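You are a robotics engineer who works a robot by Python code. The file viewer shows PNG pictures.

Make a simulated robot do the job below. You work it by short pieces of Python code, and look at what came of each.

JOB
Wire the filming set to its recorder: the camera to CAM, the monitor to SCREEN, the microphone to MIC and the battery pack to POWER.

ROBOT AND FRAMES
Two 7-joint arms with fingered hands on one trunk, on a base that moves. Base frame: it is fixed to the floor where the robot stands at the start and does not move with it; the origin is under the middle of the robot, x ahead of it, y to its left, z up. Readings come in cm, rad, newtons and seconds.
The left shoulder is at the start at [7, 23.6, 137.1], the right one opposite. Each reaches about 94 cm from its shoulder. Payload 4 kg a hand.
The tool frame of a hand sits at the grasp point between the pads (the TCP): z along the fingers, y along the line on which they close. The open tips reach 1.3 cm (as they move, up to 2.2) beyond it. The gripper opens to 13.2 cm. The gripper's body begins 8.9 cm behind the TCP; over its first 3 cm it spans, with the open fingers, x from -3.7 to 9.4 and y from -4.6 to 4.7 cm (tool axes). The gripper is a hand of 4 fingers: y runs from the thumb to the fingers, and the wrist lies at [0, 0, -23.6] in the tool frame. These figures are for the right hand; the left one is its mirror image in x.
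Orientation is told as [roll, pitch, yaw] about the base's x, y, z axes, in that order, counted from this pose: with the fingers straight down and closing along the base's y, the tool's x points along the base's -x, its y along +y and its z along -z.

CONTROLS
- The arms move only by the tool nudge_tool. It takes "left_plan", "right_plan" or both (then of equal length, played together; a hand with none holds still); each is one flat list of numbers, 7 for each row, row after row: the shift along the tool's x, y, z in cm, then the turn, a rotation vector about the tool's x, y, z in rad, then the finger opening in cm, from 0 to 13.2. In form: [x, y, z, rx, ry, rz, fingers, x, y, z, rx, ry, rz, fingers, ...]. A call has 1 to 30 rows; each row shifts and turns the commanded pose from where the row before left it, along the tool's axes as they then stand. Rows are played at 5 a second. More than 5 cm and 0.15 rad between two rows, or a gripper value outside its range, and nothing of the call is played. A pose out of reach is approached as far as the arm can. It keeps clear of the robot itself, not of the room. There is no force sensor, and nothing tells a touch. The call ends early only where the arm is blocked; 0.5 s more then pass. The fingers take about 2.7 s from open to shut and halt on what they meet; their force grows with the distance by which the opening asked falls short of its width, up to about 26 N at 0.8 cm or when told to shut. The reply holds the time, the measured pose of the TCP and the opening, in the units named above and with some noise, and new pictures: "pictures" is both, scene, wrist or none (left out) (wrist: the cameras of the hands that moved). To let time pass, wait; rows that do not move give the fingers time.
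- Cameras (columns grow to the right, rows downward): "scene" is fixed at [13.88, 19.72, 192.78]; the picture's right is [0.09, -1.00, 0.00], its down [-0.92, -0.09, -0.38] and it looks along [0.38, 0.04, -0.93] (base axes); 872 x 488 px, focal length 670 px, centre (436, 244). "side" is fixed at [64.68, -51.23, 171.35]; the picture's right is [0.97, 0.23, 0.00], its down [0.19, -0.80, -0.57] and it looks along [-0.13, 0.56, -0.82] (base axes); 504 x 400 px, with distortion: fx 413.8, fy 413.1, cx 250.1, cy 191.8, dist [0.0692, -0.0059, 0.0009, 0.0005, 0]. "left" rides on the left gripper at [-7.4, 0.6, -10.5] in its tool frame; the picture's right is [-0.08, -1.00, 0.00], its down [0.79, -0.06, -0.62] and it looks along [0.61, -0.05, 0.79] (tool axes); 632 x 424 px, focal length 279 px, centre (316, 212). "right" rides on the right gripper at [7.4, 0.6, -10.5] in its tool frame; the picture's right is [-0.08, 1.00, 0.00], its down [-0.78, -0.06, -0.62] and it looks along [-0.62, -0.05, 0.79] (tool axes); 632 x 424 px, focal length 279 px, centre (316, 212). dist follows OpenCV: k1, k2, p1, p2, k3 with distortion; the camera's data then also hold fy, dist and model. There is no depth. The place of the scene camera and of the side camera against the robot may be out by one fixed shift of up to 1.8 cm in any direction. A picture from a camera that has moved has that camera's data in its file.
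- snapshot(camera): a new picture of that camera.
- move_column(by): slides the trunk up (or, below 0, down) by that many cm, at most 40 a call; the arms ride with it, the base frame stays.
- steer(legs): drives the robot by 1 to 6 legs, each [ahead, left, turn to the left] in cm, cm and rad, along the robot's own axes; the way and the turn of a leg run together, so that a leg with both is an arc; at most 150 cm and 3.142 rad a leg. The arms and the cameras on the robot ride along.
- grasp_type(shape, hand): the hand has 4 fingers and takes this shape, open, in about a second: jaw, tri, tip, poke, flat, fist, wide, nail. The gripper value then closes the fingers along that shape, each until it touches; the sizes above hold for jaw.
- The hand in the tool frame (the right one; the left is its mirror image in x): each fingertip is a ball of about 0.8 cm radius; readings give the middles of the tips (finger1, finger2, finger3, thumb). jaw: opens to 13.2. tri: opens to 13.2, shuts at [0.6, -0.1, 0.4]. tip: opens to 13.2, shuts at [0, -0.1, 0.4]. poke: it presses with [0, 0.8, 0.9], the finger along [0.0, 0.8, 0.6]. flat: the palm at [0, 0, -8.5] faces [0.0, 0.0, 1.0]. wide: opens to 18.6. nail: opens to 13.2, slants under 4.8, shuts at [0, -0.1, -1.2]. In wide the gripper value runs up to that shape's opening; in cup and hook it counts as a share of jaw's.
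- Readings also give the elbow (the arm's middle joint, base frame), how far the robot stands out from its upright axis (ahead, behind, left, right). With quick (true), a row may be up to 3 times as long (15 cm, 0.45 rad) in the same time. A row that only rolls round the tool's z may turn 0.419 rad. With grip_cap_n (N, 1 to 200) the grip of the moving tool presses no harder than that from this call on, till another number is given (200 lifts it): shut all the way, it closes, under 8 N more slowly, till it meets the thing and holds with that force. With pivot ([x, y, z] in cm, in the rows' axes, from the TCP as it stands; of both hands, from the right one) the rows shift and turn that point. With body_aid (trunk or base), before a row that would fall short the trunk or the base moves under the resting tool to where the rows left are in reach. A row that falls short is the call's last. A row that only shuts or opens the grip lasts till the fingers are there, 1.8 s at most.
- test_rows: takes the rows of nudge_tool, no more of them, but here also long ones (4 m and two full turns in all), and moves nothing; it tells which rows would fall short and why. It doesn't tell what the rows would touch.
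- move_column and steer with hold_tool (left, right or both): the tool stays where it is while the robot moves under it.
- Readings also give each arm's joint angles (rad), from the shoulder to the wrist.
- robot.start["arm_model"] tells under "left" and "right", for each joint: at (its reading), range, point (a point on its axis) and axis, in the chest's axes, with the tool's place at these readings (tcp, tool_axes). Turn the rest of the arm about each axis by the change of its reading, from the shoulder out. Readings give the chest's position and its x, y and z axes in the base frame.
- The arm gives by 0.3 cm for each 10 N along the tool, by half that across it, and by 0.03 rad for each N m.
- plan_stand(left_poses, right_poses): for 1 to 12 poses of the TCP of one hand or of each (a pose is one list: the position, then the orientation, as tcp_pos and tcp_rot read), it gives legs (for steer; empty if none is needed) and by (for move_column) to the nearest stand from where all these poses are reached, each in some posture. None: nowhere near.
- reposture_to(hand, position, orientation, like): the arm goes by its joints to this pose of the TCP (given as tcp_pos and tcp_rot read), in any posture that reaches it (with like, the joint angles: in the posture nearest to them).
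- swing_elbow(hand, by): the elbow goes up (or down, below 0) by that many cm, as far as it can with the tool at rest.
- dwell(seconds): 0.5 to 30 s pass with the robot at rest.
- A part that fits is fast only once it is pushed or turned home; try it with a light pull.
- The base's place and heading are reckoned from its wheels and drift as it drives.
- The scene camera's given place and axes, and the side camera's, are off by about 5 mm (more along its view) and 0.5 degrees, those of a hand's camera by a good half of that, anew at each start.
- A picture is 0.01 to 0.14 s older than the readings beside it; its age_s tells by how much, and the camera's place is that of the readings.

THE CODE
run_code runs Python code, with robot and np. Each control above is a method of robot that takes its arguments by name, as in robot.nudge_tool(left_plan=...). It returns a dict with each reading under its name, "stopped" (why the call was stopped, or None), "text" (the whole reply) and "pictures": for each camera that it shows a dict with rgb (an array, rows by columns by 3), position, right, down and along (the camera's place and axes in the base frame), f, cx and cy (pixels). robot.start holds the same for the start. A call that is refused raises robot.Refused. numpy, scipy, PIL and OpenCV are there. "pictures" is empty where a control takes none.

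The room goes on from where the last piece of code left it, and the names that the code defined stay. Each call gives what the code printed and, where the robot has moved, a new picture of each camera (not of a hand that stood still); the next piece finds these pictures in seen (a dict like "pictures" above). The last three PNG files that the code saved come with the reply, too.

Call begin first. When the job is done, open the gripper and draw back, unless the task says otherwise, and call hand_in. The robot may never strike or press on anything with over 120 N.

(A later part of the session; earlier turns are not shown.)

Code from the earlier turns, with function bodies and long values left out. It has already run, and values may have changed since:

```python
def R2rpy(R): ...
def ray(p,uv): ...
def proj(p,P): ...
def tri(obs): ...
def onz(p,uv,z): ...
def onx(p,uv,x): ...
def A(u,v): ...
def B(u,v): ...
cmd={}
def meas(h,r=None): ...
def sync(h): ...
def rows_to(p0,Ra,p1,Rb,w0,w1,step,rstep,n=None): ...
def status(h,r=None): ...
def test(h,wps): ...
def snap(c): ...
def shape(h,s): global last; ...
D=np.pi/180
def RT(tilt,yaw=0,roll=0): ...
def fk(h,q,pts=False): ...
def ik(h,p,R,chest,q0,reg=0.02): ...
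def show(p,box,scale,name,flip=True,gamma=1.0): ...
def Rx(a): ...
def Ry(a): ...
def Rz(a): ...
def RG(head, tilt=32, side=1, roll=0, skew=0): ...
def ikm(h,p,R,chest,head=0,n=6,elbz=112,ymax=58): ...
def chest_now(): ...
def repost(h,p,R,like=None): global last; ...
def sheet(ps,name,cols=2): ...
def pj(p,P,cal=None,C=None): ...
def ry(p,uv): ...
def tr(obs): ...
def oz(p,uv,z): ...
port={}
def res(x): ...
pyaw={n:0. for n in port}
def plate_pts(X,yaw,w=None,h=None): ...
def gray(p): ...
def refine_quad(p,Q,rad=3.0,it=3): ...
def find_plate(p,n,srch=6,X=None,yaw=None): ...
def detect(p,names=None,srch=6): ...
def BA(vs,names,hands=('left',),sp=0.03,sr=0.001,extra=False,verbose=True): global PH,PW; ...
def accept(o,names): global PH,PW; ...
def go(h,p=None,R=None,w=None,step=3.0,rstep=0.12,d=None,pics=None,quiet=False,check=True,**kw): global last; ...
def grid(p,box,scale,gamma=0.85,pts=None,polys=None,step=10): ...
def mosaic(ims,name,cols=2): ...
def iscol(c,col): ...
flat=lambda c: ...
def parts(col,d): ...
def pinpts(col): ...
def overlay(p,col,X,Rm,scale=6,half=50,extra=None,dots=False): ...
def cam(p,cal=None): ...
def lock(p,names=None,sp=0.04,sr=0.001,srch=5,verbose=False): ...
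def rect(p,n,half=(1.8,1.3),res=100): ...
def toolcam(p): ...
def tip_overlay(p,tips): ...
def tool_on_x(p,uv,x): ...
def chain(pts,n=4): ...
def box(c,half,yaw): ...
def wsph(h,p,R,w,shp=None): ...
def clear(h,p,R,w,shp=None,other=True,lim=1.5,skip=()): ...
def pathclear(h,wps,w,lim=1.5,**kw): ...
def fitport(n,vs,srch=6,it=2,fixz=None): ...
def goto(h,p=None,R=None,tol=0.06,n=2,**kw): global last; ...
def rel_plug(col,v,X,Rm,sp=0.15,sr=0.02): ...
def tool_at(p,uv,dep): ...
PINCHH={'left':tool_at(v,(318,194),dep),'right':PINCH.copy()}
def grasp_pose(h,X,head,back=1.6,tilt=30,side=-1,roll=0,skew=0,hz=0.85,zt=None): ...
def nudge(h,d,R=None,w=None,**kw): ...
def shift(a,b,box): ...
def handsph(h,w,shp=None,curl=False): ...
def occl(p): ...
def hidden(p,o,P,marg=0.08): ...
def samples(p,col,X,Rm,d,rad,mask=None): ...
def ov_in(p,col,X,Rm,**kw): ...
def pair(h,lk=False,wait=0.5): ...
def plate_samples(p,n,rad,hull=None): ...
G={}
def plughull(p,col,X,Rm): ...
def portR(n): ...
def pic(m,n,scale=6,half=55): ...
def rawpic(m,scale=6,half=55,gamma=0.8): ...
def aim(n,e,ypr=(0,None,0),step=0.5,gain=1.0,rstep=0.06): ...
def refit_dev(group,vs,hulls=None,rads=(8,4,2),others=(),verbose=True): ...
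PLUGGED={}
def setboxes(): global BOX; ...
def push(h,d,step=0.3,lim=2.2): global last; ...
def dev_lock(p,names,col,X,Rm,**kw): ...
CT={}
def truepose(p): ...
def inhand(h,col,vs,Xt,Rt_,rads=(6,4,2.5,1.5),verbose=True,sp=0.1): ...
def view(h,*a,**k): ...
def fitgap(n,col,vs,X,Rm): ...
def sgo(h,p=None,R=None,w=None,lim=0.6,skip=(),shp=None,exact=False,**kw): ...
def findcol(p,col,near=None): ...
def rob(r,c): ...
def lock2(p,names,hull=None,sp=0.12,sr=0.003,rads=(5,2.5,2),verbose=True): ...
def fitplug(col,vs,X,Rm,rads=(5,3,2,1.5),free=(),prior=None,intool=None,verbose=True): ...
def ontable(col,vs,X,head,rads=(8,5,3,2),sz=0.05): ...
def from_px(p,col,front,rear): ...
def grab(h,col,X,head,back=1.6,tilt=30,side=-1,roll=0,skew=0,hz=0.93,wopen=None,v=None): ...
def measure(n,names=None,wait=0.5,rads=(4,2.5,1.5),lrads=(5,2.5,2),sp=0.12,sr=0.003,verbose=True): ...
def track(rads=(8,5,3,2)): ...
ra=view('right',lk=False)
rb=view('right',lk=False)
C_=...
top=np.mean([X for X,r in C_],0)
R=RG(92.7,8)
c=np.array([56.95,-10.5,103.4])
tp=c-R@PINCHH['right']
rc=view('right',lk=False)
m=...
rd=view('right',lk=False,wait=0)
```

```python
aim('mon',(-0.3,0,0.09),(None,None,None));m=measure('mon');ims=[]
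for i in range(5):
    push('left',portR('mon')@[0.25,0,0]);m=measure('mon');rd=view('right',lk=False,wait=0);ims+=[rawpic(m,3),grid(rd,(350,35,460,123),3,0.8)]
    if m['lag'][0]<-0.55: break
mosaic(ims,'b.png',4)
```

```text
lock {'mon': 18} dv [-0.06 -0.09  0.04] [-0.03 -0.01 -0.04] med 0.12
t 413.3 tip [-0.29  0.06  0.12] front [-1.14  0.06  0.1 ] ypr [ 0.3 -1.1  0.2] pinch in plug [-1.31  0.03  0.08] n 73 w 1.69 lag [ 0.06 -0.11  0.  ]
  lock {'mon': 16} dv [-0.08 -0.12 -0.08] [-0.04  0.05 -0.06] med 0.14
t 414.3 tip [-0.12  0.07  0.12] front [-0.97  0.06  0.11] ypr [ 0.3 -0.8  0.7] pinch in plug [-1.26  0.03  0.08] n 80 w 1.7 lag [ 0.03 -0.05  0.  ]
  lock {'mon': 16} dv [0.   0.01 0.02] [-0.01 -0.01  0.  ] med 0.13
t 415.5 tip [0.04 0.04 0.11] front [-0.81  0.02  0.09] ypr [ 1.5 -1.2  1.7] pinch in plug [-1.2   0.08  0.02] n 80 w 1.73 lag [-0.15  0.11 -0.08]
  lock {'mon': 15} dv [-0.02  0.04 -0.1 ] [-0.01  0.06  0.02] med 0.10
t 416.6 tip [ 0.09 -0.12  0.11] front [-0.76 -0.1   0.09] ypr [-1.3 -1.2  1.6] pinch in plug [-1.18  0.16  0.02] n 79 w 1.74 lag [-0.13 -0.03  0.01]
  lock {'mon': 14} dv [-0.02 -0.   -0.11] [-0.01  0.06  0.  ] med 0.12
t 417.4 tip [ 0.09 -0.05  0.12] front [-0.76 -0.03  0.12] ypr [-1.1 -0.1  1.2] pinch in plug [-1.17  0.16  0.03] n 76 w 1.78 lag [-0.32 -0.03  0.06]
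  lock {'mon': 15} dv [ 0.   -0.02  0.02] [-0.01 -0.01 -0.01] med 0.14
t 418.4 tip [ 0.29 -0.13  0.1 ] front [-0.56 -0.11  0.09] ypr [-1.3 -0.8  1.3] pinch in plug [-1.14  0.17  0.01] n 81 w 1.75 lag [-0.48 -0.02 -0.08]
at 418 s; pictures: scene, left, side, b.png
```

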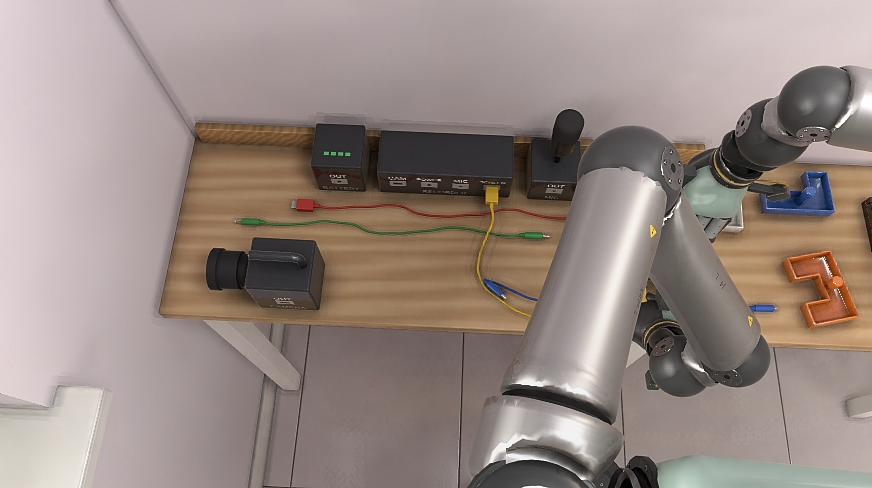

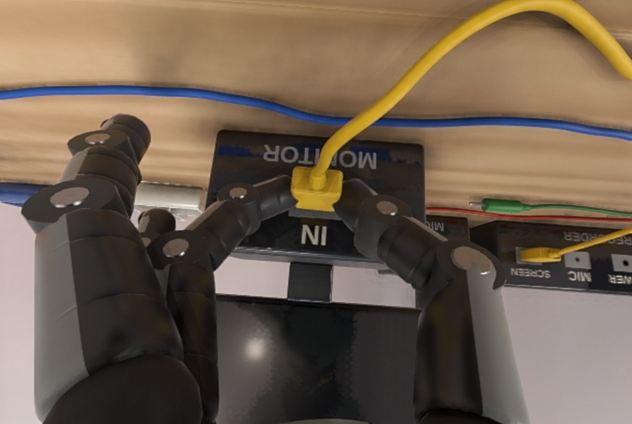

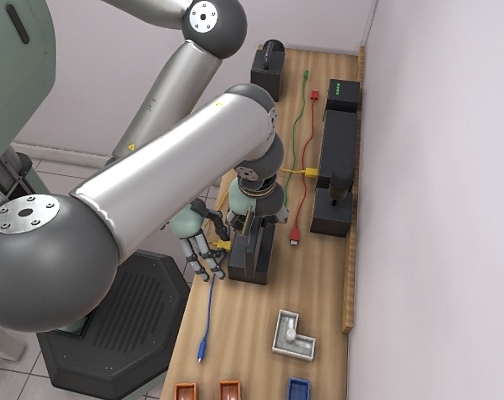

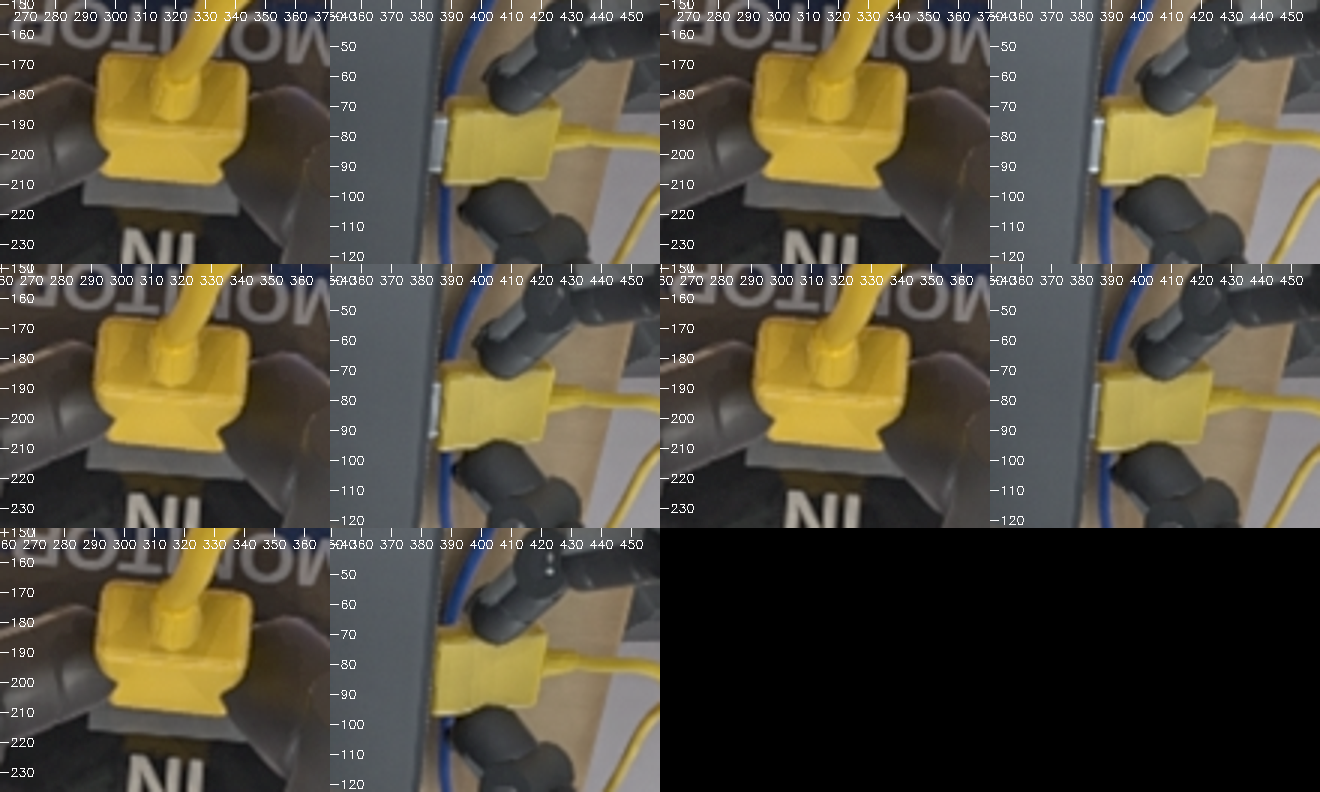

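```python
r0=rd;ims=[]
for i in range(5):
    if not push('left',portR('mon')@[0.25,0,0]): break
    m=measure('mon');rd=view('right',lk=False,wait=0);ims+=[rawpic(m,3),grid(rd,(350,35,460,123),3,0.8)]
    print('   plug',shift(r0,rd,(412,72,440,98)),'monitor',shift(r0,rd,(335,2,396,30)))
    if m['lag'][0]<-1.1: break
mosaic(ims,'b.png',4)
```

```text
lock {'mon': 14} dv [-0.02 -0.   -0.08] [-0.01  0.04  0.  ] med 0.14
t 419.7 tip [0.5  0.01 0.12] front [-0.35  0.03  0.11] ypr [-1.7 -0.6  1.1] pinch in plug [-1.13  0.18  0.01] n 82 w 1.77 lag [-0.4  -0.   -0.06]
   plug [-3.27  0.51] monitor [-0.12  0.08]
  lock {'mon': 14} dv [0.01 0.   0.05] [-0.   -0.03  0.  ] med 0.12
t 420.6 tip [ 0.75 -0.03  0.11] front [-0.1  -0.02  0.09] ypr [-1.  -1.5  1.5] pinch in plug [-1.13  0.16  0.  ] n 83 w 1.77 lag [-0.46  0.01 -0.18]
   plug [-5.56  0.5 ] monitor [0.11 0.07]
lock2: few samples 1
t 421.5 tip [ 0.82 -0.01  0.32] front [-0.03  0.01  0.3 ] ypr [-1.1 -1.5  1.6] pinch in plug [-1.09  0.16 -0.01] n 83 w 1.77 lag [-0.68  0.01 -0.18]
   plug [-5.44  0.52] monitor [0.18 0.05]
  lock {'mon': 14} dv [-0.02 -0.   -0.1 ] [-0.02  0.05  0.  ] med 0.12
t 422.4 tip [ 0.82 -0.02  0.09] front [-0.03  0.    0.07] ypr [-1.3 -1.2  1.5] pinch in plug [-1.07  0.17  0.  ] n 83 w 1.77 lag [-0.83  0.06  0.01]
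   plug [-5.65  0.57] monitor [0.02 0.01]
  lock {'mon': 14} dv [-0.02 -0.   -0.11] [-0.02  0.05  0.  ] med 0.12
t 423.6 tip [ 0.96 -0.11  0.06] front [ 0.11 -0.08  0.04] ypr [-1.5 -1.2  1.4] pinch in plug [-1.04  0.18 -0.  ] n 83 w 1.78 lag [-0.93 -0.05  0.  ]
   plug [-6.1   0.49] monitor [-0.4  -0.11]
at 424 s; pictures: scene, left, side, b.png
```

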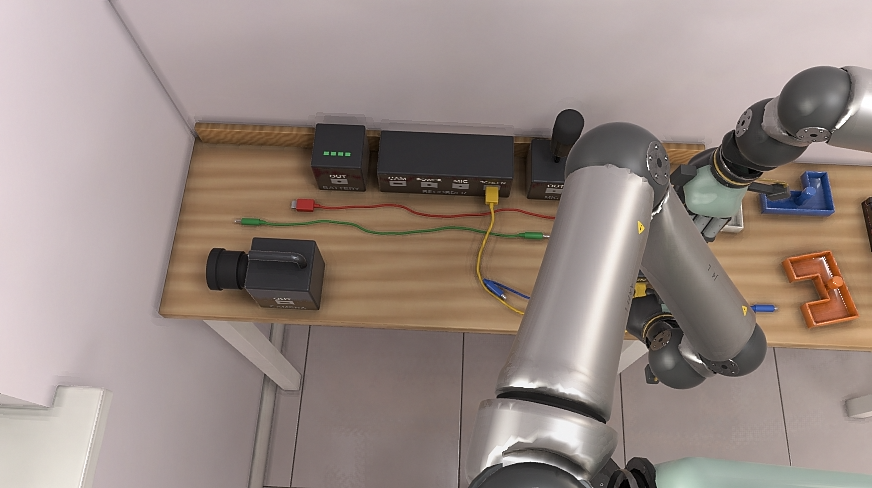

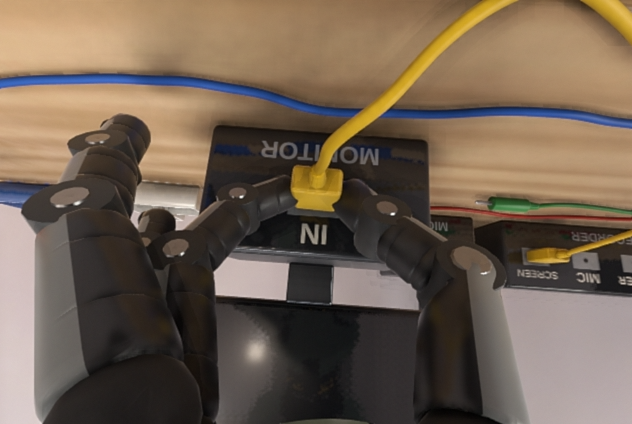

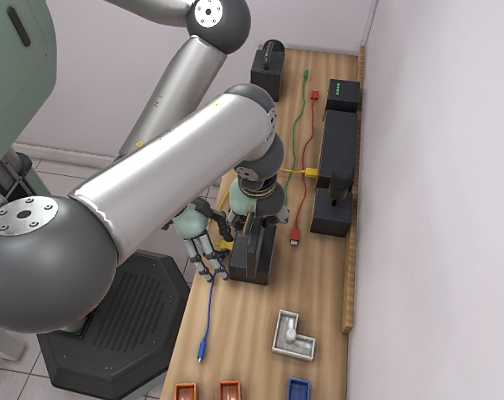

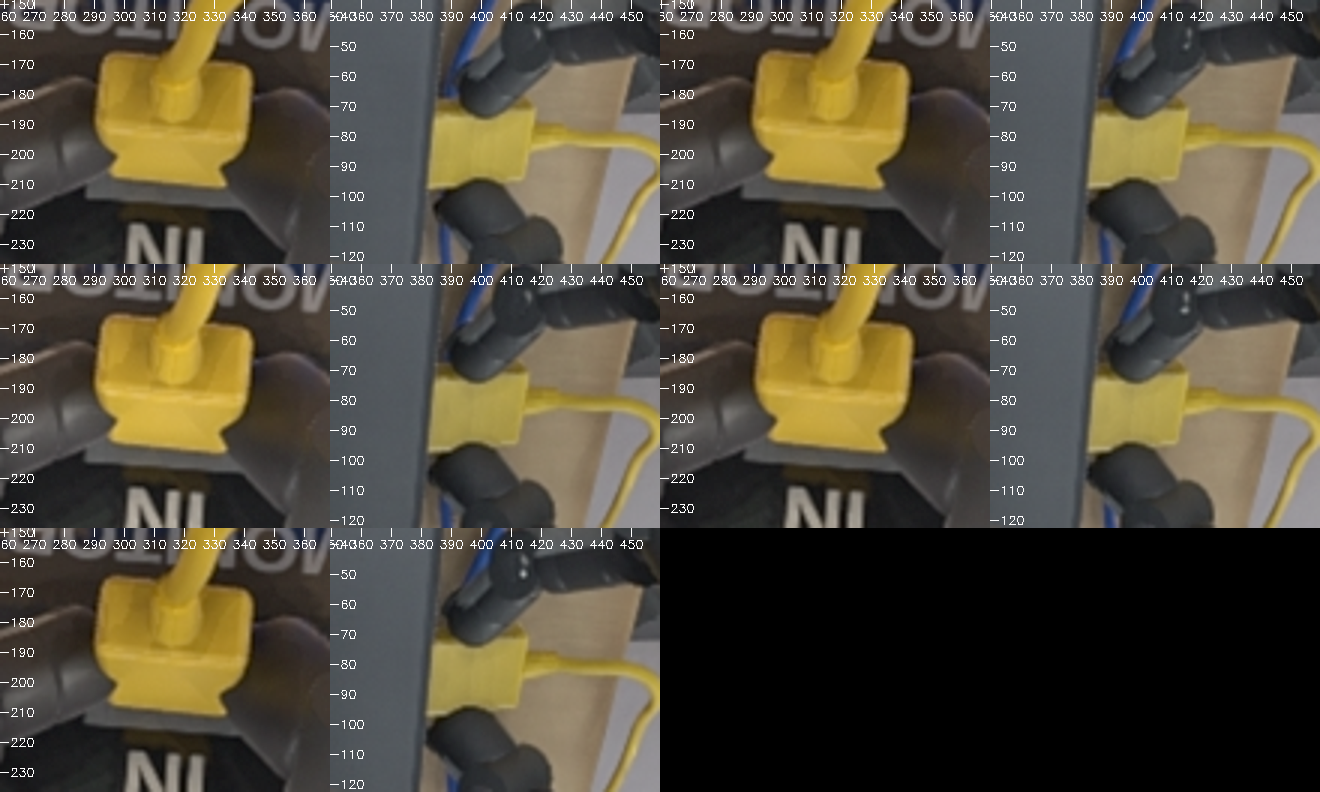

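```python
push('left',portR('mon')@[m['lag'][0]-0.15,0,0],step=0.4);m=measure('mon');rd=view('right',lk=False,wait=0);print('light pull: plug',shift(r0,rd,(412,72,440,98)))
push('left',portR('mon')@[0.15,0,0])
go('left',w=3.2,quiet=True);last=robot.dwell(seconds=0.8)
PLUGGED['mon']='yellow';setboxes()
nudge('left',(-1.5,0,3.5),step=1);va=view('left',lk=False)
push('right',(0,0,0.55));go('right',w=5,grip_cap_n=200,quiet=True);last=robot.dwell(seconds=0.5)
go('right',d=(0,0,7));go('right',(52,-30,113))
sgo('left',(48,-8,98),RG(0,5,-1));vb=view('left',lk=False)
for p in (va,vb): dev_lock(p,['mon'],'yellow',m['X'],m['R'])
Xp,Rp_,d=fitplug('yellow',[va,vb],m['X'],m['R'],rads=(5,3,2,1.5));print(portR('mon').T@(Xp-port['mon']))
c=pj(vb,Xp)[0];mosaic([grid(vb,(c[0]-40,c[1]-60,c[0]+40,c[1]+30),8,0.7)],'b.png',1)
```

```text
lock {'mon': 14} dv [-0.01 -0.   -0.06] [-0.02  0.03  0.  ] med 0.12
t 424.8 tip [ 0.98 -0.06  0.06] front [ 0.13 -0.04  0.04] ypr [-1.6 -1.4  1.4] pinch in plug [-1.14  0.17  0.02] n 81 w 1.77 lag [-0.05  0.08  0.05]
light pull: plug [-6.04  0.31]
left t 428.7 pos [48.42 -9.44 93.17] rot [0.024, 0.688, -3.121] w 3.15 err [0.03 0.04 0.04] rerr [0.2 0.1 0.1] elb [45.87, 3.58, 135.83] q [1.599, -0.216, -2.306, 2.049, -1.405, -0.831, 2.456]  
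right t 433.2 pos [ 56.69 -10.59 110.76] rot [0.001, -0.14, 1.616] w 4.96 err [-0.04 -0.02 -0.06] rerr [ 0.   0.1 -0.1] elb [45.29, -40.9, 146.52] q [1.874, 0.29, -1.822, 1.709, -1.227, 0.29, -0.168]  
right t 435.6 pos [ 52.17 -30.06 112.99] rot [-0.005, -0.139, 1.617] w 4.96 err [ 0.17 -0.06 -0.01] rerr [-0.  -0.3 -0.1] elb [35.66, -57.83, 147.86] q [2.049, 0.841, -1.95, 2.089, -1.267, 0.311, -0.367]  
left t 437.1 pos [48.07 -8.03 98.  ] rot [0.0, 0.089, 3.14] w 3.15 err [ 0.07 -0.03  0.  ] rerr [-0.  -0.1 -0.1] elb [46.57, 17.17, 141.89] q [1.763, 0.194, -2.039, 1.991, -1.121, -0.086, 1.751]  
  lock {'mon': 29} dv [-0.25 -0.09 -0.03] [ 0.01  0.08 -0.05] med 0.15
  lock {'mon': 8} dv [-0.16 -0.04 -0.06] [-0.03  0.13 -0.02] med 0.09
yellow X [51.25 -9.6  88.94] ypr [ 2.84 -0.29  2.26] n [83, 90] med|r| 0.21 
[-0.12  0.01  0.09]
at 438 s; pictures: scene, right, left, side, b.png
```

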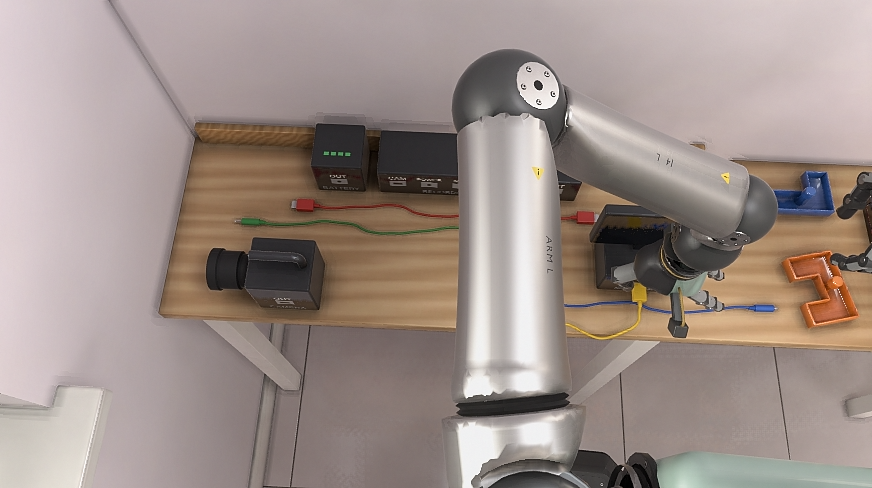

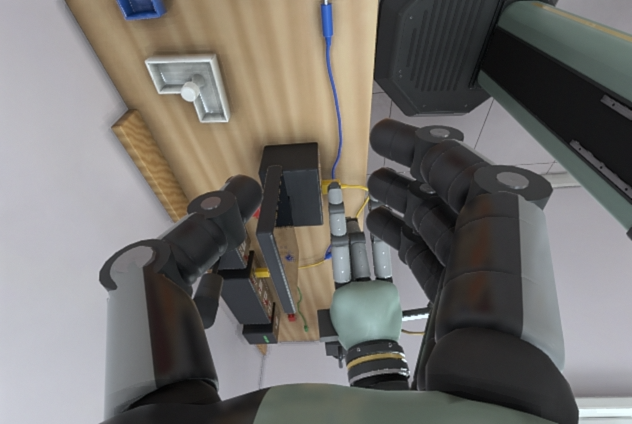

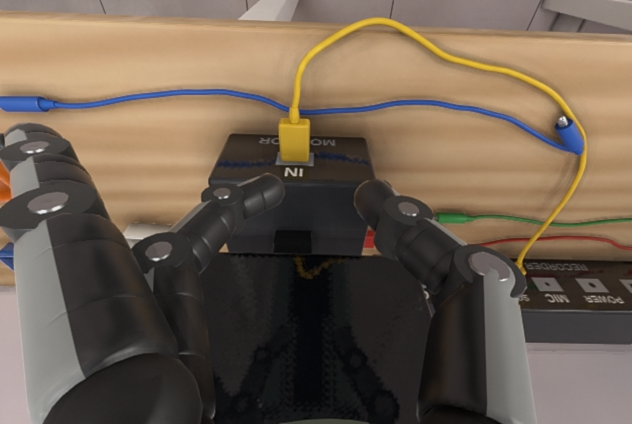

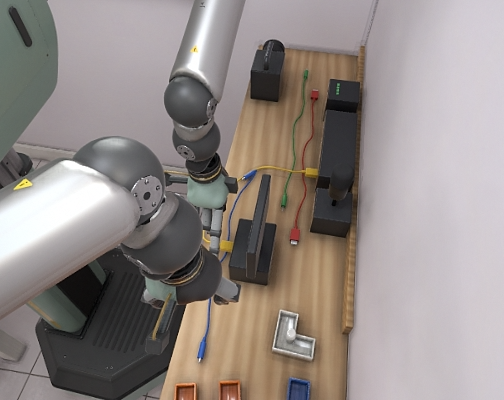

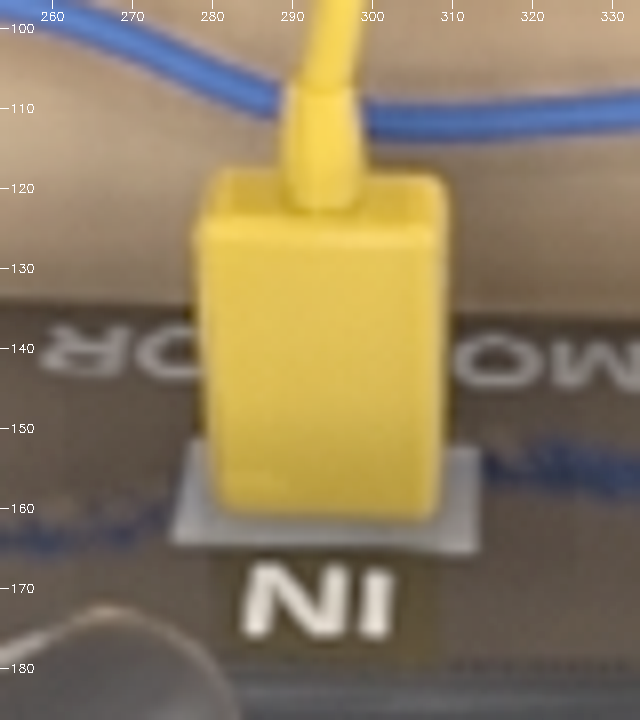

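```python
sgo('left',(48,6,104));sgo('left',(52,22,104),RG(0,10,-1))
sgo('right',(50.6,-27,104),RG(92.7,10),w=13.2);sgo('right',(51.0,-24,94),RG(92.7,25),lim=1.0,exact=True);rd=view('right',lk=False)
print(portR('mon').T@(cam(rd)[0]-port['mon']))
c=pj(rd,Xp)[0];mosaic([grid(rd,(c[0]-30,c[1]-35,c[0]+60,c[1]+35),10,0.7)],'b.png',1)
```

```text
left t 439.2 pos [ 48.02   6.13 104.04] rot [0.001, 0.09, 3.139] w 3.15 err [0.02 0.13 0.04] rerr [-0.1 -0.2 -0.2] elb [40.31, 31.27, 146.97] q [1.96, 0.63, -2.107, 2.251, -1.145, -0.031, 1.546]  
left t 441.5 pos [ 52.05  22.02 104.02] rot [0.005, 0.172, -3.138] w 3.15 err [0.05 0.02 0.02] rerr [-0.3  0.1  0.2] elb [29.0, 43.0, 143.03] q [2.011, 1.114, -2.182, 2.161, -1.194, -0.103, 0.993]  
right t 443.4 pos [ 50.89 -26.96 104.05] rot [-0.006, -0.169, 1.62] w 13.18 err [0.29 0.04 0.05] rerr [-0.3 -0.4  0.1] elb [38.46, -56.66, 143.15] q [1.861, 0.794, -2.007, 2.103, -1.112, 0.108, -0.328]  
right t 446.6 pos [ 50.87 -23.92  94.06] rot [-0.003, -0.431, 1.62] w 13.18 err [-0.13  0.08  0.06] rerr [-0.3 -0.2  0. ] elb [37.81, -58.4, 135.41] q [1.55, 0.859, -2.046, 1.944, -0.75, 0.052, -0.599]  
[ -1.53 -25.47  11.66]
at 447 s; pictures: scene, right, left, side, b.png
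```

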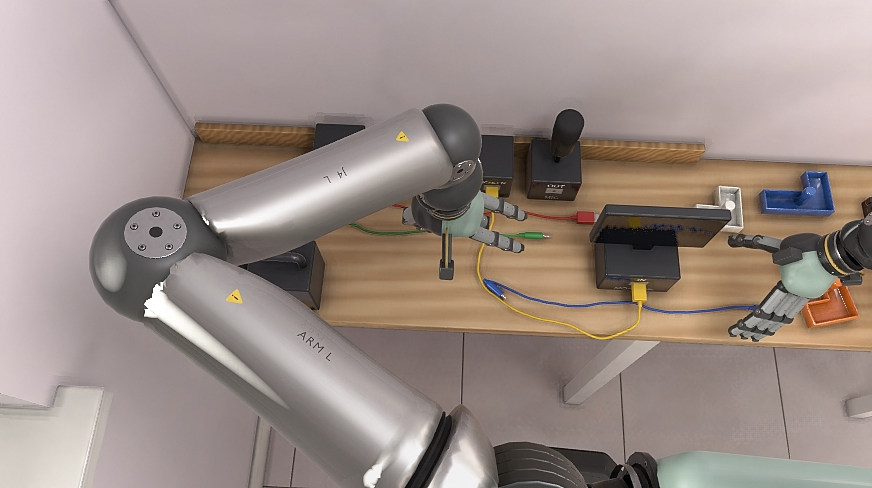

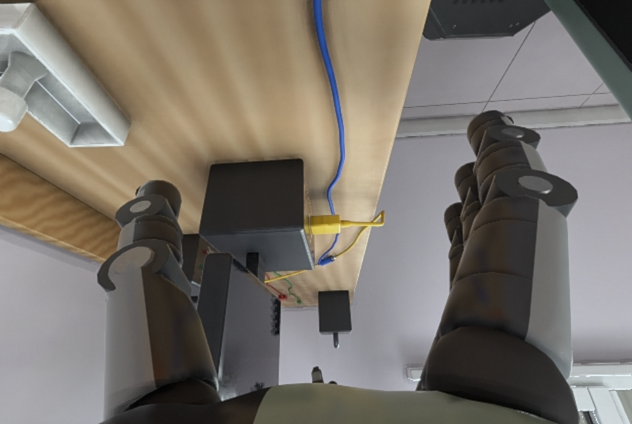

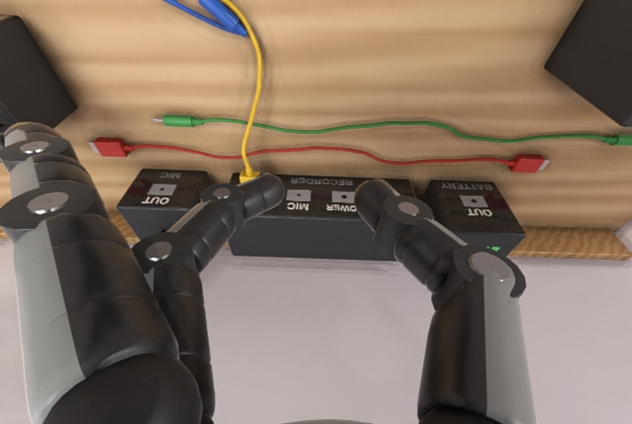

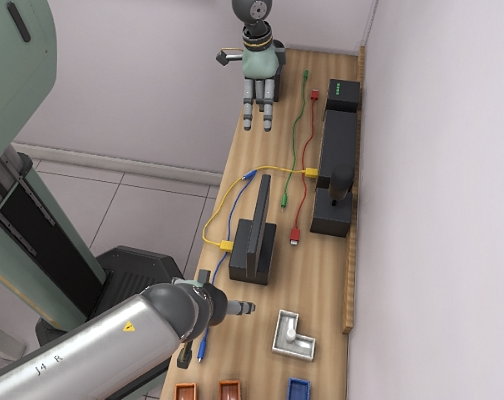

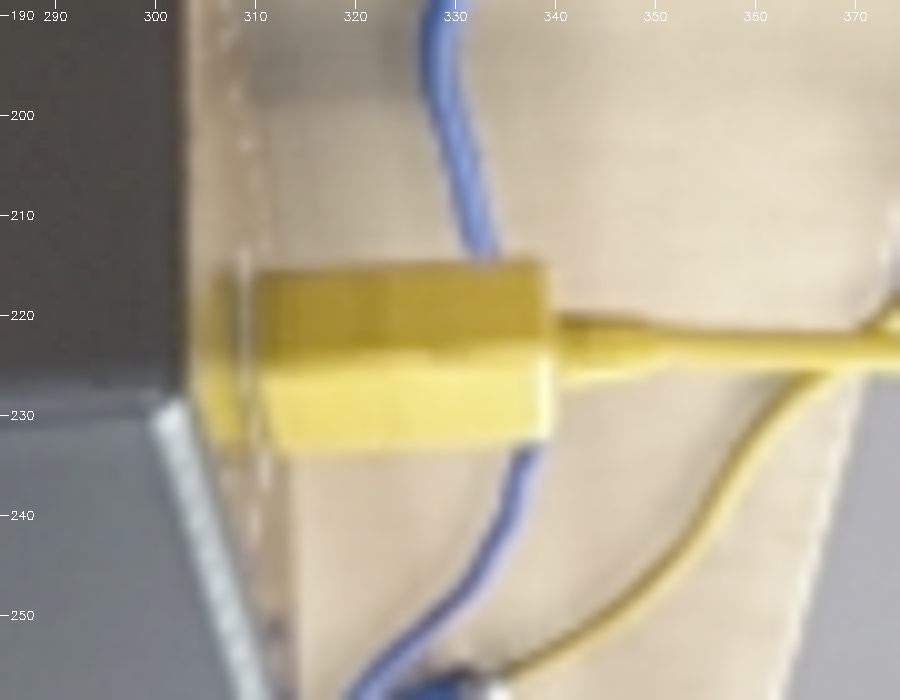

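```python
sgo('right',(51,-30,110),RG(92.7,10))
def topview(n,col,dx=-1.2,dz=5.0,w=7,tilt=36,h='left'):
    R=RG(pyaw[n]/D,tilt,1);c=port[n]+portR(n)@[dx,0,dz+12.8];tp=c-R@CT[h][0]
    sgo(h,tp+[-2,0,4],R,w=w);sgo(h,tp,R,exact=True)
    p=view(h,lk=False);return p
def topcrop(p,n,scale=9):
    c=pj(p,port[n])[0];print(n,'camera at',portR(n).T@(cam(p)[0]-port[n]));return grid(p,(c[0]-35,c[1]-25,c[0]+35,c[1]+70),scale,0.6)
sgo('left',(52,16,103),RG(90,0,1));sgo('left',(54,15,101),RG(0,25,1))
tS=topview('SCR','yellow');
sgo('left',(52,12,102));sgo('left',(46,3,100))
tM=topview('mon','yellow')
mosaic([topcrop(tS,'SCR'),topcrop(tM,'mon')],'b.png')
```

```text
right t 448.7 pos [ 50.83 -29.94 110.05] rot [-0.003, -0.174, 1.614] w 13.18 err [-0.17  0.06  0.05] rerr [-0.  -0.2 -0.3] elb [35.44, -59.38, 145.55] q [1.944, 0.895, -1.93, 2.128, -1.229, 0.223, -0.375]  
left t 451.8 pos [ 51.91  15.85 102.92] rot [0.006, 0.0, 1.573] w 3.15 err [-0.09 -0.15 -0.08] rerr [-0.   0.3  0.1] elb [36.72, 37.65, 144.58] q [1.922, 0.85, -2.152, 2.035, -1.192, 0.07, -0.44]  
left t 455.1 pos [ 53.98  14.88 100.88] rot [0.002, -0.436, 0.002] w 3.15 err [-0.02 -0.12 -0.12] rerr [0.1 0.  0.2] elb [34.14, 40.3, 141.03] q [1.81, 0.97, -2.15, 2.274, -1.03, -0.55, -1.958]  
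left t 456.5 pos [63.62 14.38 98.26] rot [0.0, -0.63, 0.049] w 6.93 err [-0.01 -0.07  0.01] rerr [ 0.  -0.1  0.1] elb [37.06, 38.34, 137.82] q [1.658, 0.878, -2.133, 2.03, -0.764, -0.723, -2.145]  
left t 459.5 pos [65.63 14.39 94.25] rot [-0.001, -0.622, 0.044] w 6.94 err [ 0.   -0.06 -0.  ] rerr [-0.1  0.4 -0.2] elb [38.16, 36.93, 136.09] q [1.56, 0.819, -2.159, 1.883, -0.611, -0.703, -2.26]  
left t 461.7 pos [ 52.01  12.05 102.16] rot [-0.001, -0.622, 0.044] w 6.94 err [0.01 0.05 0.16] rerr [-0.1  0.4 -0.2] elb [36.93, 37.74, 139.58] q [1.73, 0.866, -2.124, 2.429, -1.164, -0.876, -1.63]  
left t 463.6 pos [46.08  2.8  99.88] rot [0.001, -0.623, 0.044] w 6.94 err [ 0.08 -0.2  -0.12] rerr [ 0.   0.3 -0.1] elb [46.89, 12.9, 143.46] q [1.808, 0.058, -2.342, 2.47, -1.415, -0.833, -0.599]  
left t 465.8 pos [ 48.24 -10.39  98.15] rot [0.0, -0.623, 0.046] w 6.94 err [ 0.01 -0.   -0.11] rerr [-0.   0.3 -0. ] elb [44.75, 1.67, 143.88] q [1.829, -0.265, -2.246, 2.128, -1.283, -0.579, -0.675]  
left t 468.8 pos [ 50.22 -10.29  94.36] rot [0.001, -0.629, 0.045] w 6.94 err [-0.01  0.1   0.1 ] rerr [ 0.  -0.  -0.1] elb [45.56, 3.08, 139.88] q [1.723, -0.223, -2.292, 2.023, -1.253, -0.661, -0.792]  
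SCR camera at [-1.21 -0.17 17.95]
mon camera at [-1.42 -0.03 17.9 ]
at 469 s; pictures: scene, right, left, side, b.png
```

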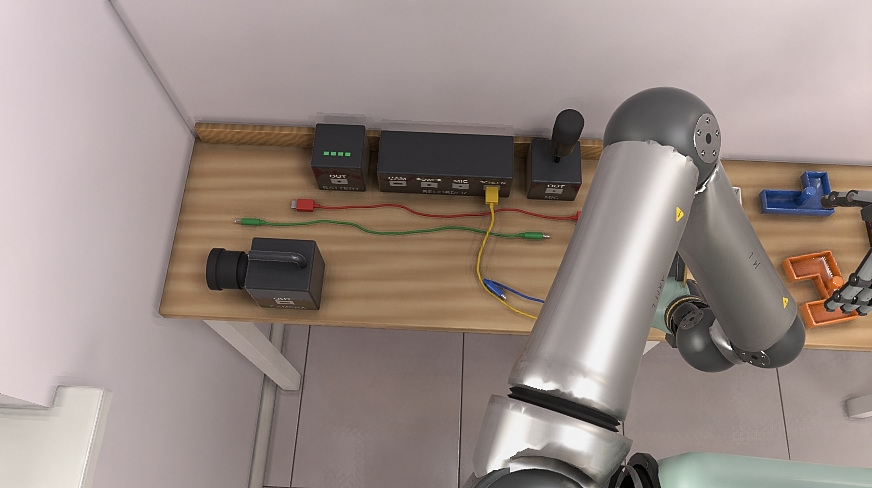

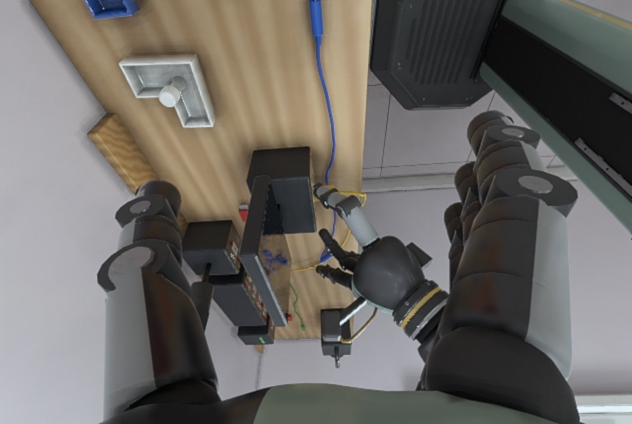

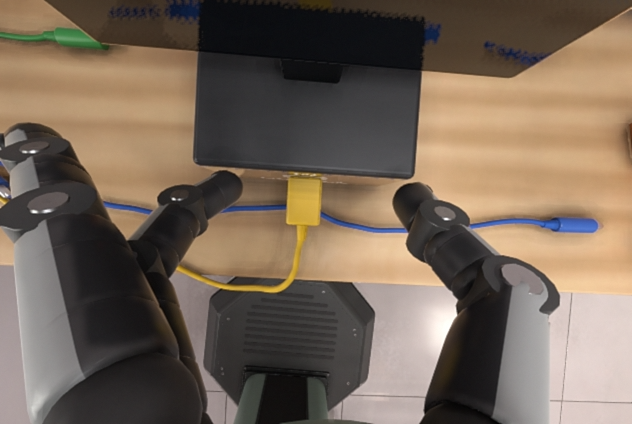

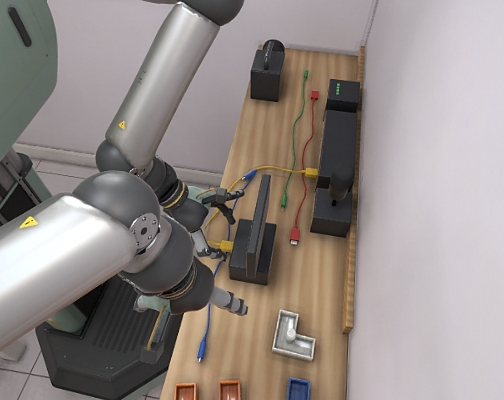

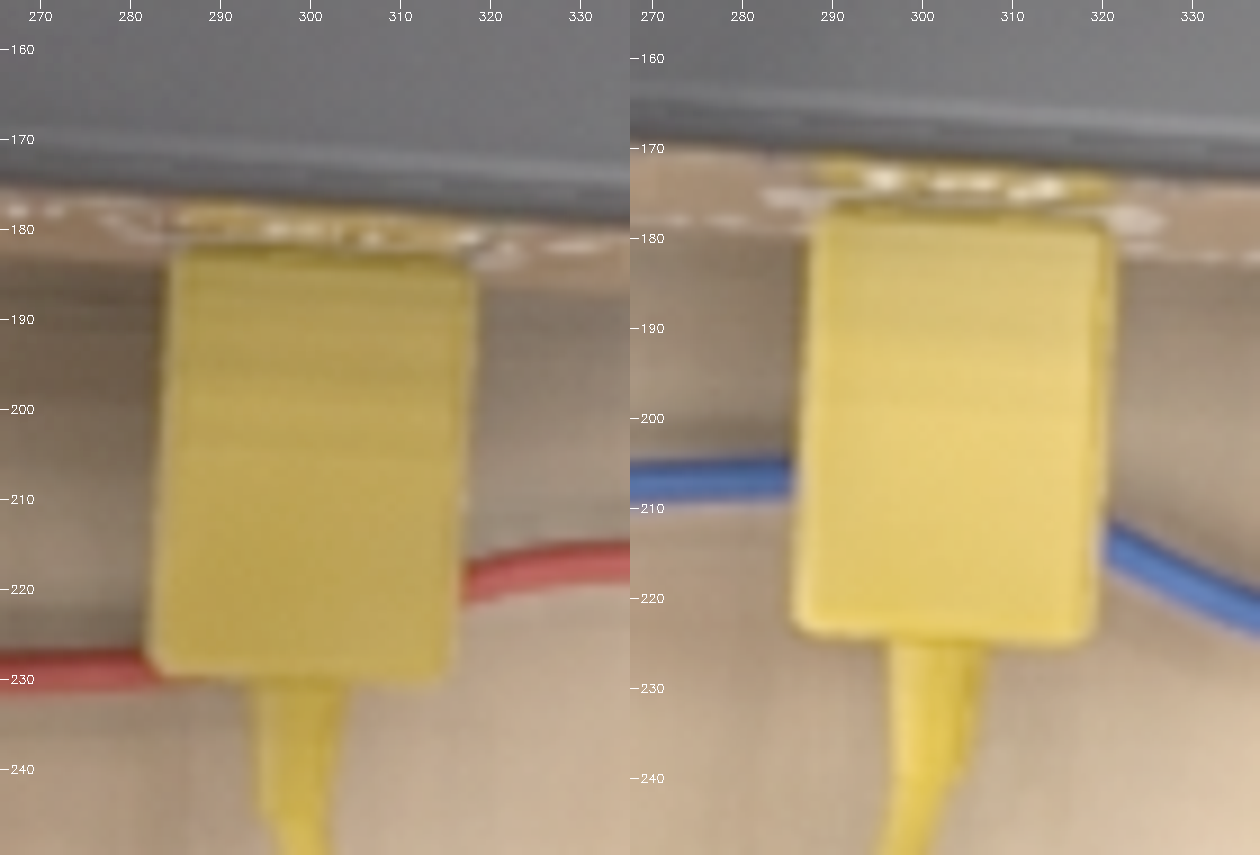

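```python
sgo('left',(47,-6,101));sgo('left',(52,12,104),RG(0,20,1));sgo('left',(53,22,108),RG(90,0,1))
last=robot.steer(legs=[[2.2,10.2,-0.011]]);print(last['robot x, y, heading'],last['stopped']);sync('left');sync('right')
sgo('left',(58,34,104),RG(2,10,-1),w=3);va=view('left',lk=False);lock2(va,['MIC','POW','CAM','bat'])
Xg,hg=from_px(va,'green',pj(va,(57.7,58,85.45))[0],pj(va,(57.85,55,85.45))[0]);print(Xg,hg)
wps=[((58,48,100),RG(60,15,-1)),((57.8,56,90),RG(92,28,-1))]
print(pathclear('left',wps,2.6,lim=2));test('left',wps)
```

```text
left t 470.3 pos [ 46.96  -6.   101.  ] rot [0.0, -0.63, 0.045] w 6.94 err [-0.04  0.    0.  ] rerr [ 0.  -0.1 -0.1] elb [44.65, 4.57, 147.08] q [1.936, -0.19, -2.229, 2.332, -1.318, -0.585, -0.571]  
left t 472.2 pos [ 51.96  12.1  104.02] rot [-0.001, -0.353, 0.002] w 6.94 err [-0.04  0.1   0.02] rerr [-0.1 -0.2  0.1] elb [35.81, 37.92, 144.05] q [1.943, 0.866, -2.143, 2.335, -1.138, -0.368, -1.756]  
left t 475.7 pos [ 52.85  22.16 108.08] rot [0.0, 0.004, 1.569] w 6.94 err [-0.15  0.16  0.08] rerr [-0.2  0.  -0.1] elb [31.67, 40.89, 145.35] q [2.056, 1.002, -2.124, 1.993, -1.339, 0.175, -0.635]  
[7.76, 0.22, -0.009] None
left t 480.7 pos [ 57.92  33.82 104.27] rot [-0.001, 0.173, -3.105] w 2.86 err [-0.08 -0.18  0.27] rerr [0.1 0.1 0.1] elb [32.69, 53.18, 141.37] q [1.915, 1.115, -2.056, 2.03, -1.243, -0.086, 0.927]  
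  lock {'MIC': 31, 'POW': 30, 'CAM': 29, 'bat': 29} dv [-0.01 -0.03 -0.06] [ 0.   -0.02 -0.04] med 0.12
[57.66 57.88 85.58] 92.86240522611176
[(0.77, 'cam', 'th'), (0.79, 'bat', 'f1'), (1.47, 'lens', 'th')]
5 every row is in reach
left fingertips at the last pose, as now bent (base frame): [[67.9, 53.6, 90.2], [59.9, 56.2, 89.8], [67.9, 57.7, 92.4], [55.2, 56.0, 89.9]]
at 481 s; pictures: scene, right, left, side
```

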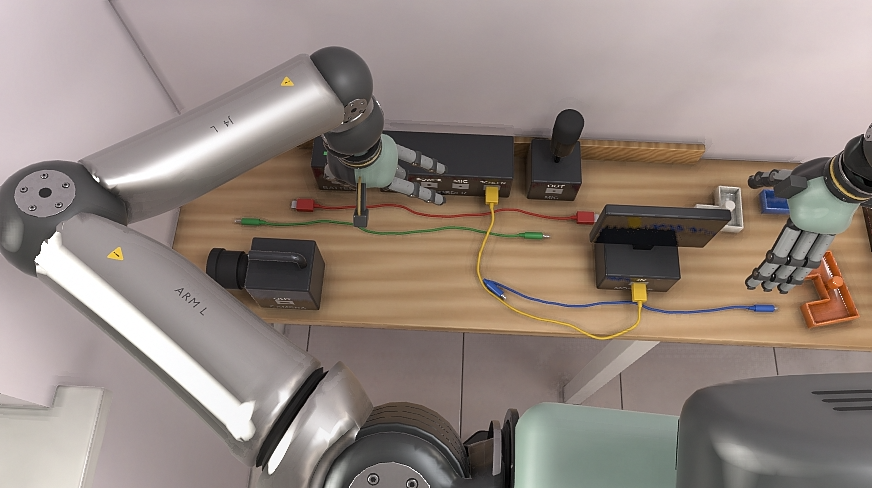

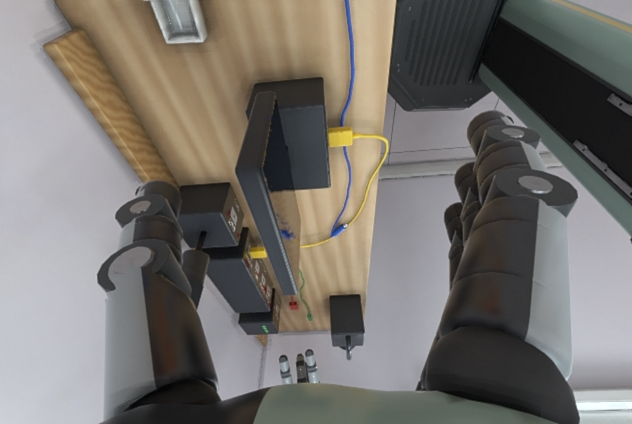

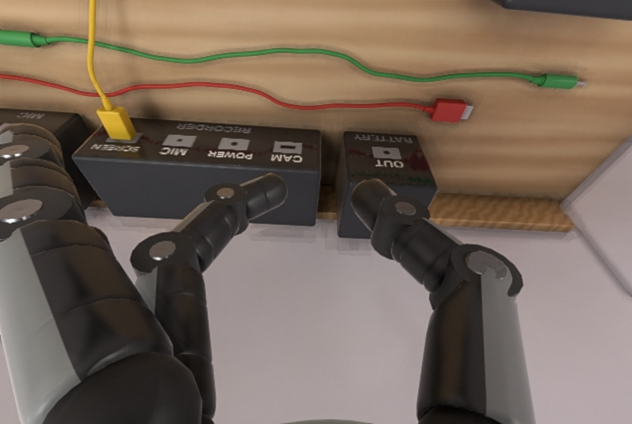

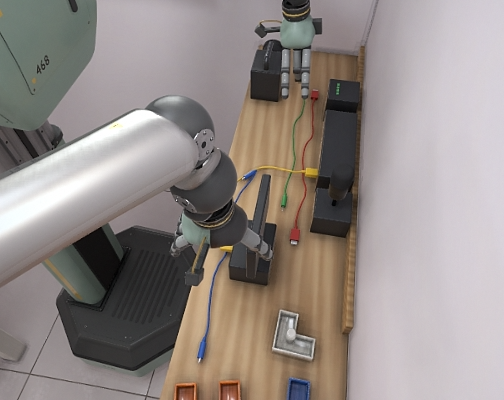

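```python
Xg,hg=ontable('green',[va],Xg,hg)
gp,gR=grasp_pose('left',Xg,hg,back=1.7,tilt=26,side=-1,hz=0.9);print(gp,clear('left',gp,gR,2.4),clear('left',gp,gR,1.0,shp='held'))
sgo('left',(58.5,48,102),RG(60,15,-1),w=2.4);sgo('left',gp+[0.5,0,8],gR)
sgo('left',gp+[0,0,2.5],gR,exact=True,lim=0.3);v=view('left',lk=False)
Xg,hg=ontable('green',[v],Xg,hg)
mosaic([overlay(v,'green',Xg,Rz(hg),5,70,dots=True)],'b.png',1)
```

```text
green X [57.71 57.85 85.48] ypr [92.85 -0.04  0.  ] n [64] med|r| 0.10 
[57.84 55.63 86.53] [(0.06, 'table', 'th'), (0.07, 'table', 'f2'), (0.5, 'table', 'f1'), (1.3, 'cam', 'th')] [(-0.94, 'table', 'f1'), (0.06, 'table', 'th'), (0.07, 'table', 'f2'), (1.08, 'table', 'f3')]
left t 483.4 pos [ 58.29  47.92 102.19] rot [-0.006, 0.267, -2.1] w 2.43 err [-0.21 -0.08  0.19] rerr [ 0.4  0.1 -0.2] elb [30.53, 54.48, 139.96] q [1.827, 1.203, -2.042, 1.805, -1.346, -0.23, 1.639]  
left t 485.2 pos [58.19 55.46 94.7 ] rot [-0.005, 0.452, -1.526] w 2.43 err [-0.15 -0.17  0.17] rerr [-0.1  0.3 -0.2] elb [36.14, 51.22, 137.36] q [1.689, 1.016, -2.19, 1.497, -1.297, -0.29, 2.136]  
left t 488.4 pos [57.78 55.6  89.14] rot [0.006, 0.451, -1.515] w 2.43 err [-0.06 -0.03  0.11] rerr [-0.1 -0.3  0.2] elb [36.94, 50.25, 134.02] q [1.552, 0.974, -2.187, 1.415, -1.173, -0.311, 2.131]  
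green X [57.51 57.93 85.44] ypr [93.02  0.37  0.  ] n [87] med|r| 0.18
at 489 s; pictures: scene, left, side, b.png
```

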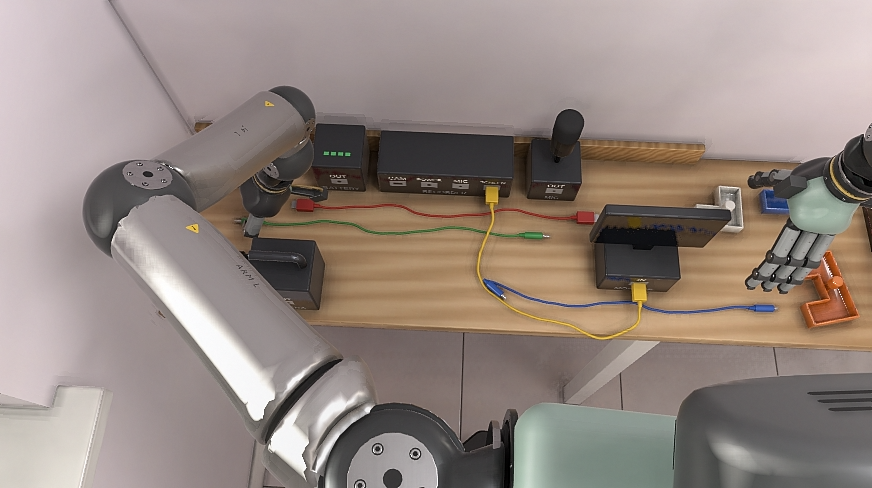

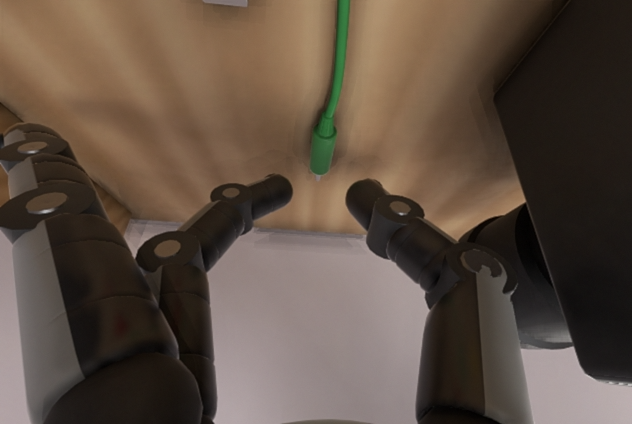

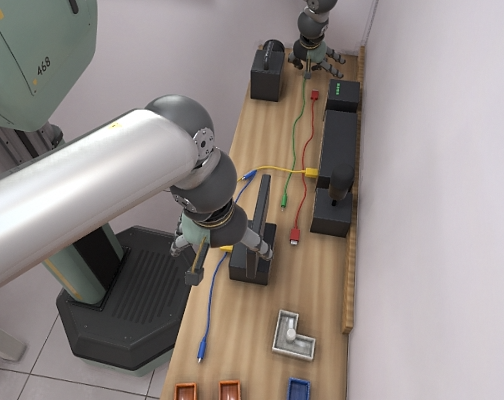

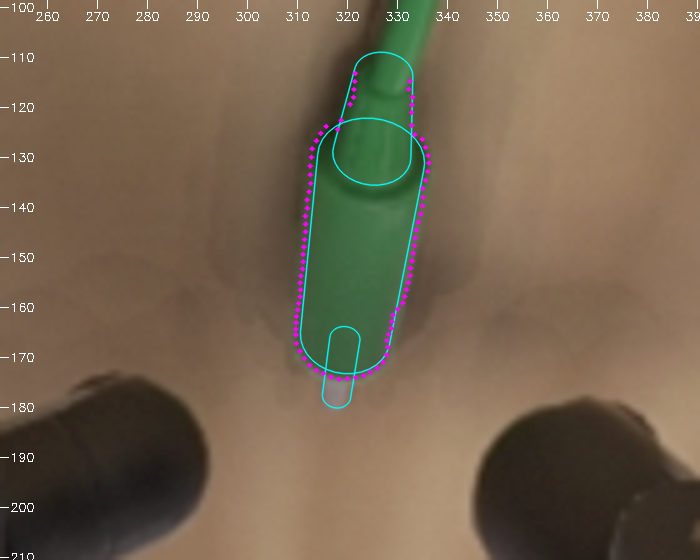

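```python
def descend(h,col,X,head,v,back=1.7,tilt=26,side=-1,roll=0,skew=0,hz=0.8):
    gp,gR=grasp_pose(h,X,head,back,tilt,side,roll,skew,hz)
    t,Rt=truepose(v)
    go(h,cmd[h][0]+(gp-t),gR@Rt.T@cmd[h][1],step=0.8,quiet=True)
    v1=view(h,lk=False);X1,h1=ontable(col,[v1],X,head,rads=(5,3,2));t,Rt=truepose(v1)
    e=Rz(h1).T@(t+Rt@PINCHH[h]-X1);print('pinch in plug',e,'lag',meas(h)[0]-cmd[h][0])
    G.update(h=h,col=col,X=Rt.T@(X1-t),R=Rt.T@Rz(h1),back=back)
    return v1,e,h1
v1,e,h1=descend('left','green',Xg,hg,v)
go('left',w=1.5,quiet=True);v2=view('left',lk=False)
go('left',w=0,grip_cap_n=9,quiet=True);v3=view('left',lk=False,wait=0);status('left');print(last['left_fingertips'])
mosaic([grid(p,(270,140,370,240),4,0.7) for p in (v1,v2,v3)],'b.png',3)
```

```text
green X [57.58 57.89 85.43] ypr [92.39  0.05  0.  ] n [79] med|r| 0.40 
pinch in plug [-1.82 -0.06  0.37] lag [ 0.11 -0.02  0.18]
left t 493.5 pos [57.68 55.82 86.72] rot [0.0, 0.454, -1.518] w 0.59 err [-0.05  0.07  0.28] rerr [ 0.  -0.3  0.2] elb [37.91, 49.59, 132.92] q [1.487, 0.942, -2.183, 1.356, -1.122, -0.307, 2.119]  
[[-2.22, 9.2, -0.4], [-0.04, 1.15, 0.57], [2.35, 9.68, -0.65], [-0.06, -1.18, 0.3]]
at 494 s; pictures: scene, left, side, b.png
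```

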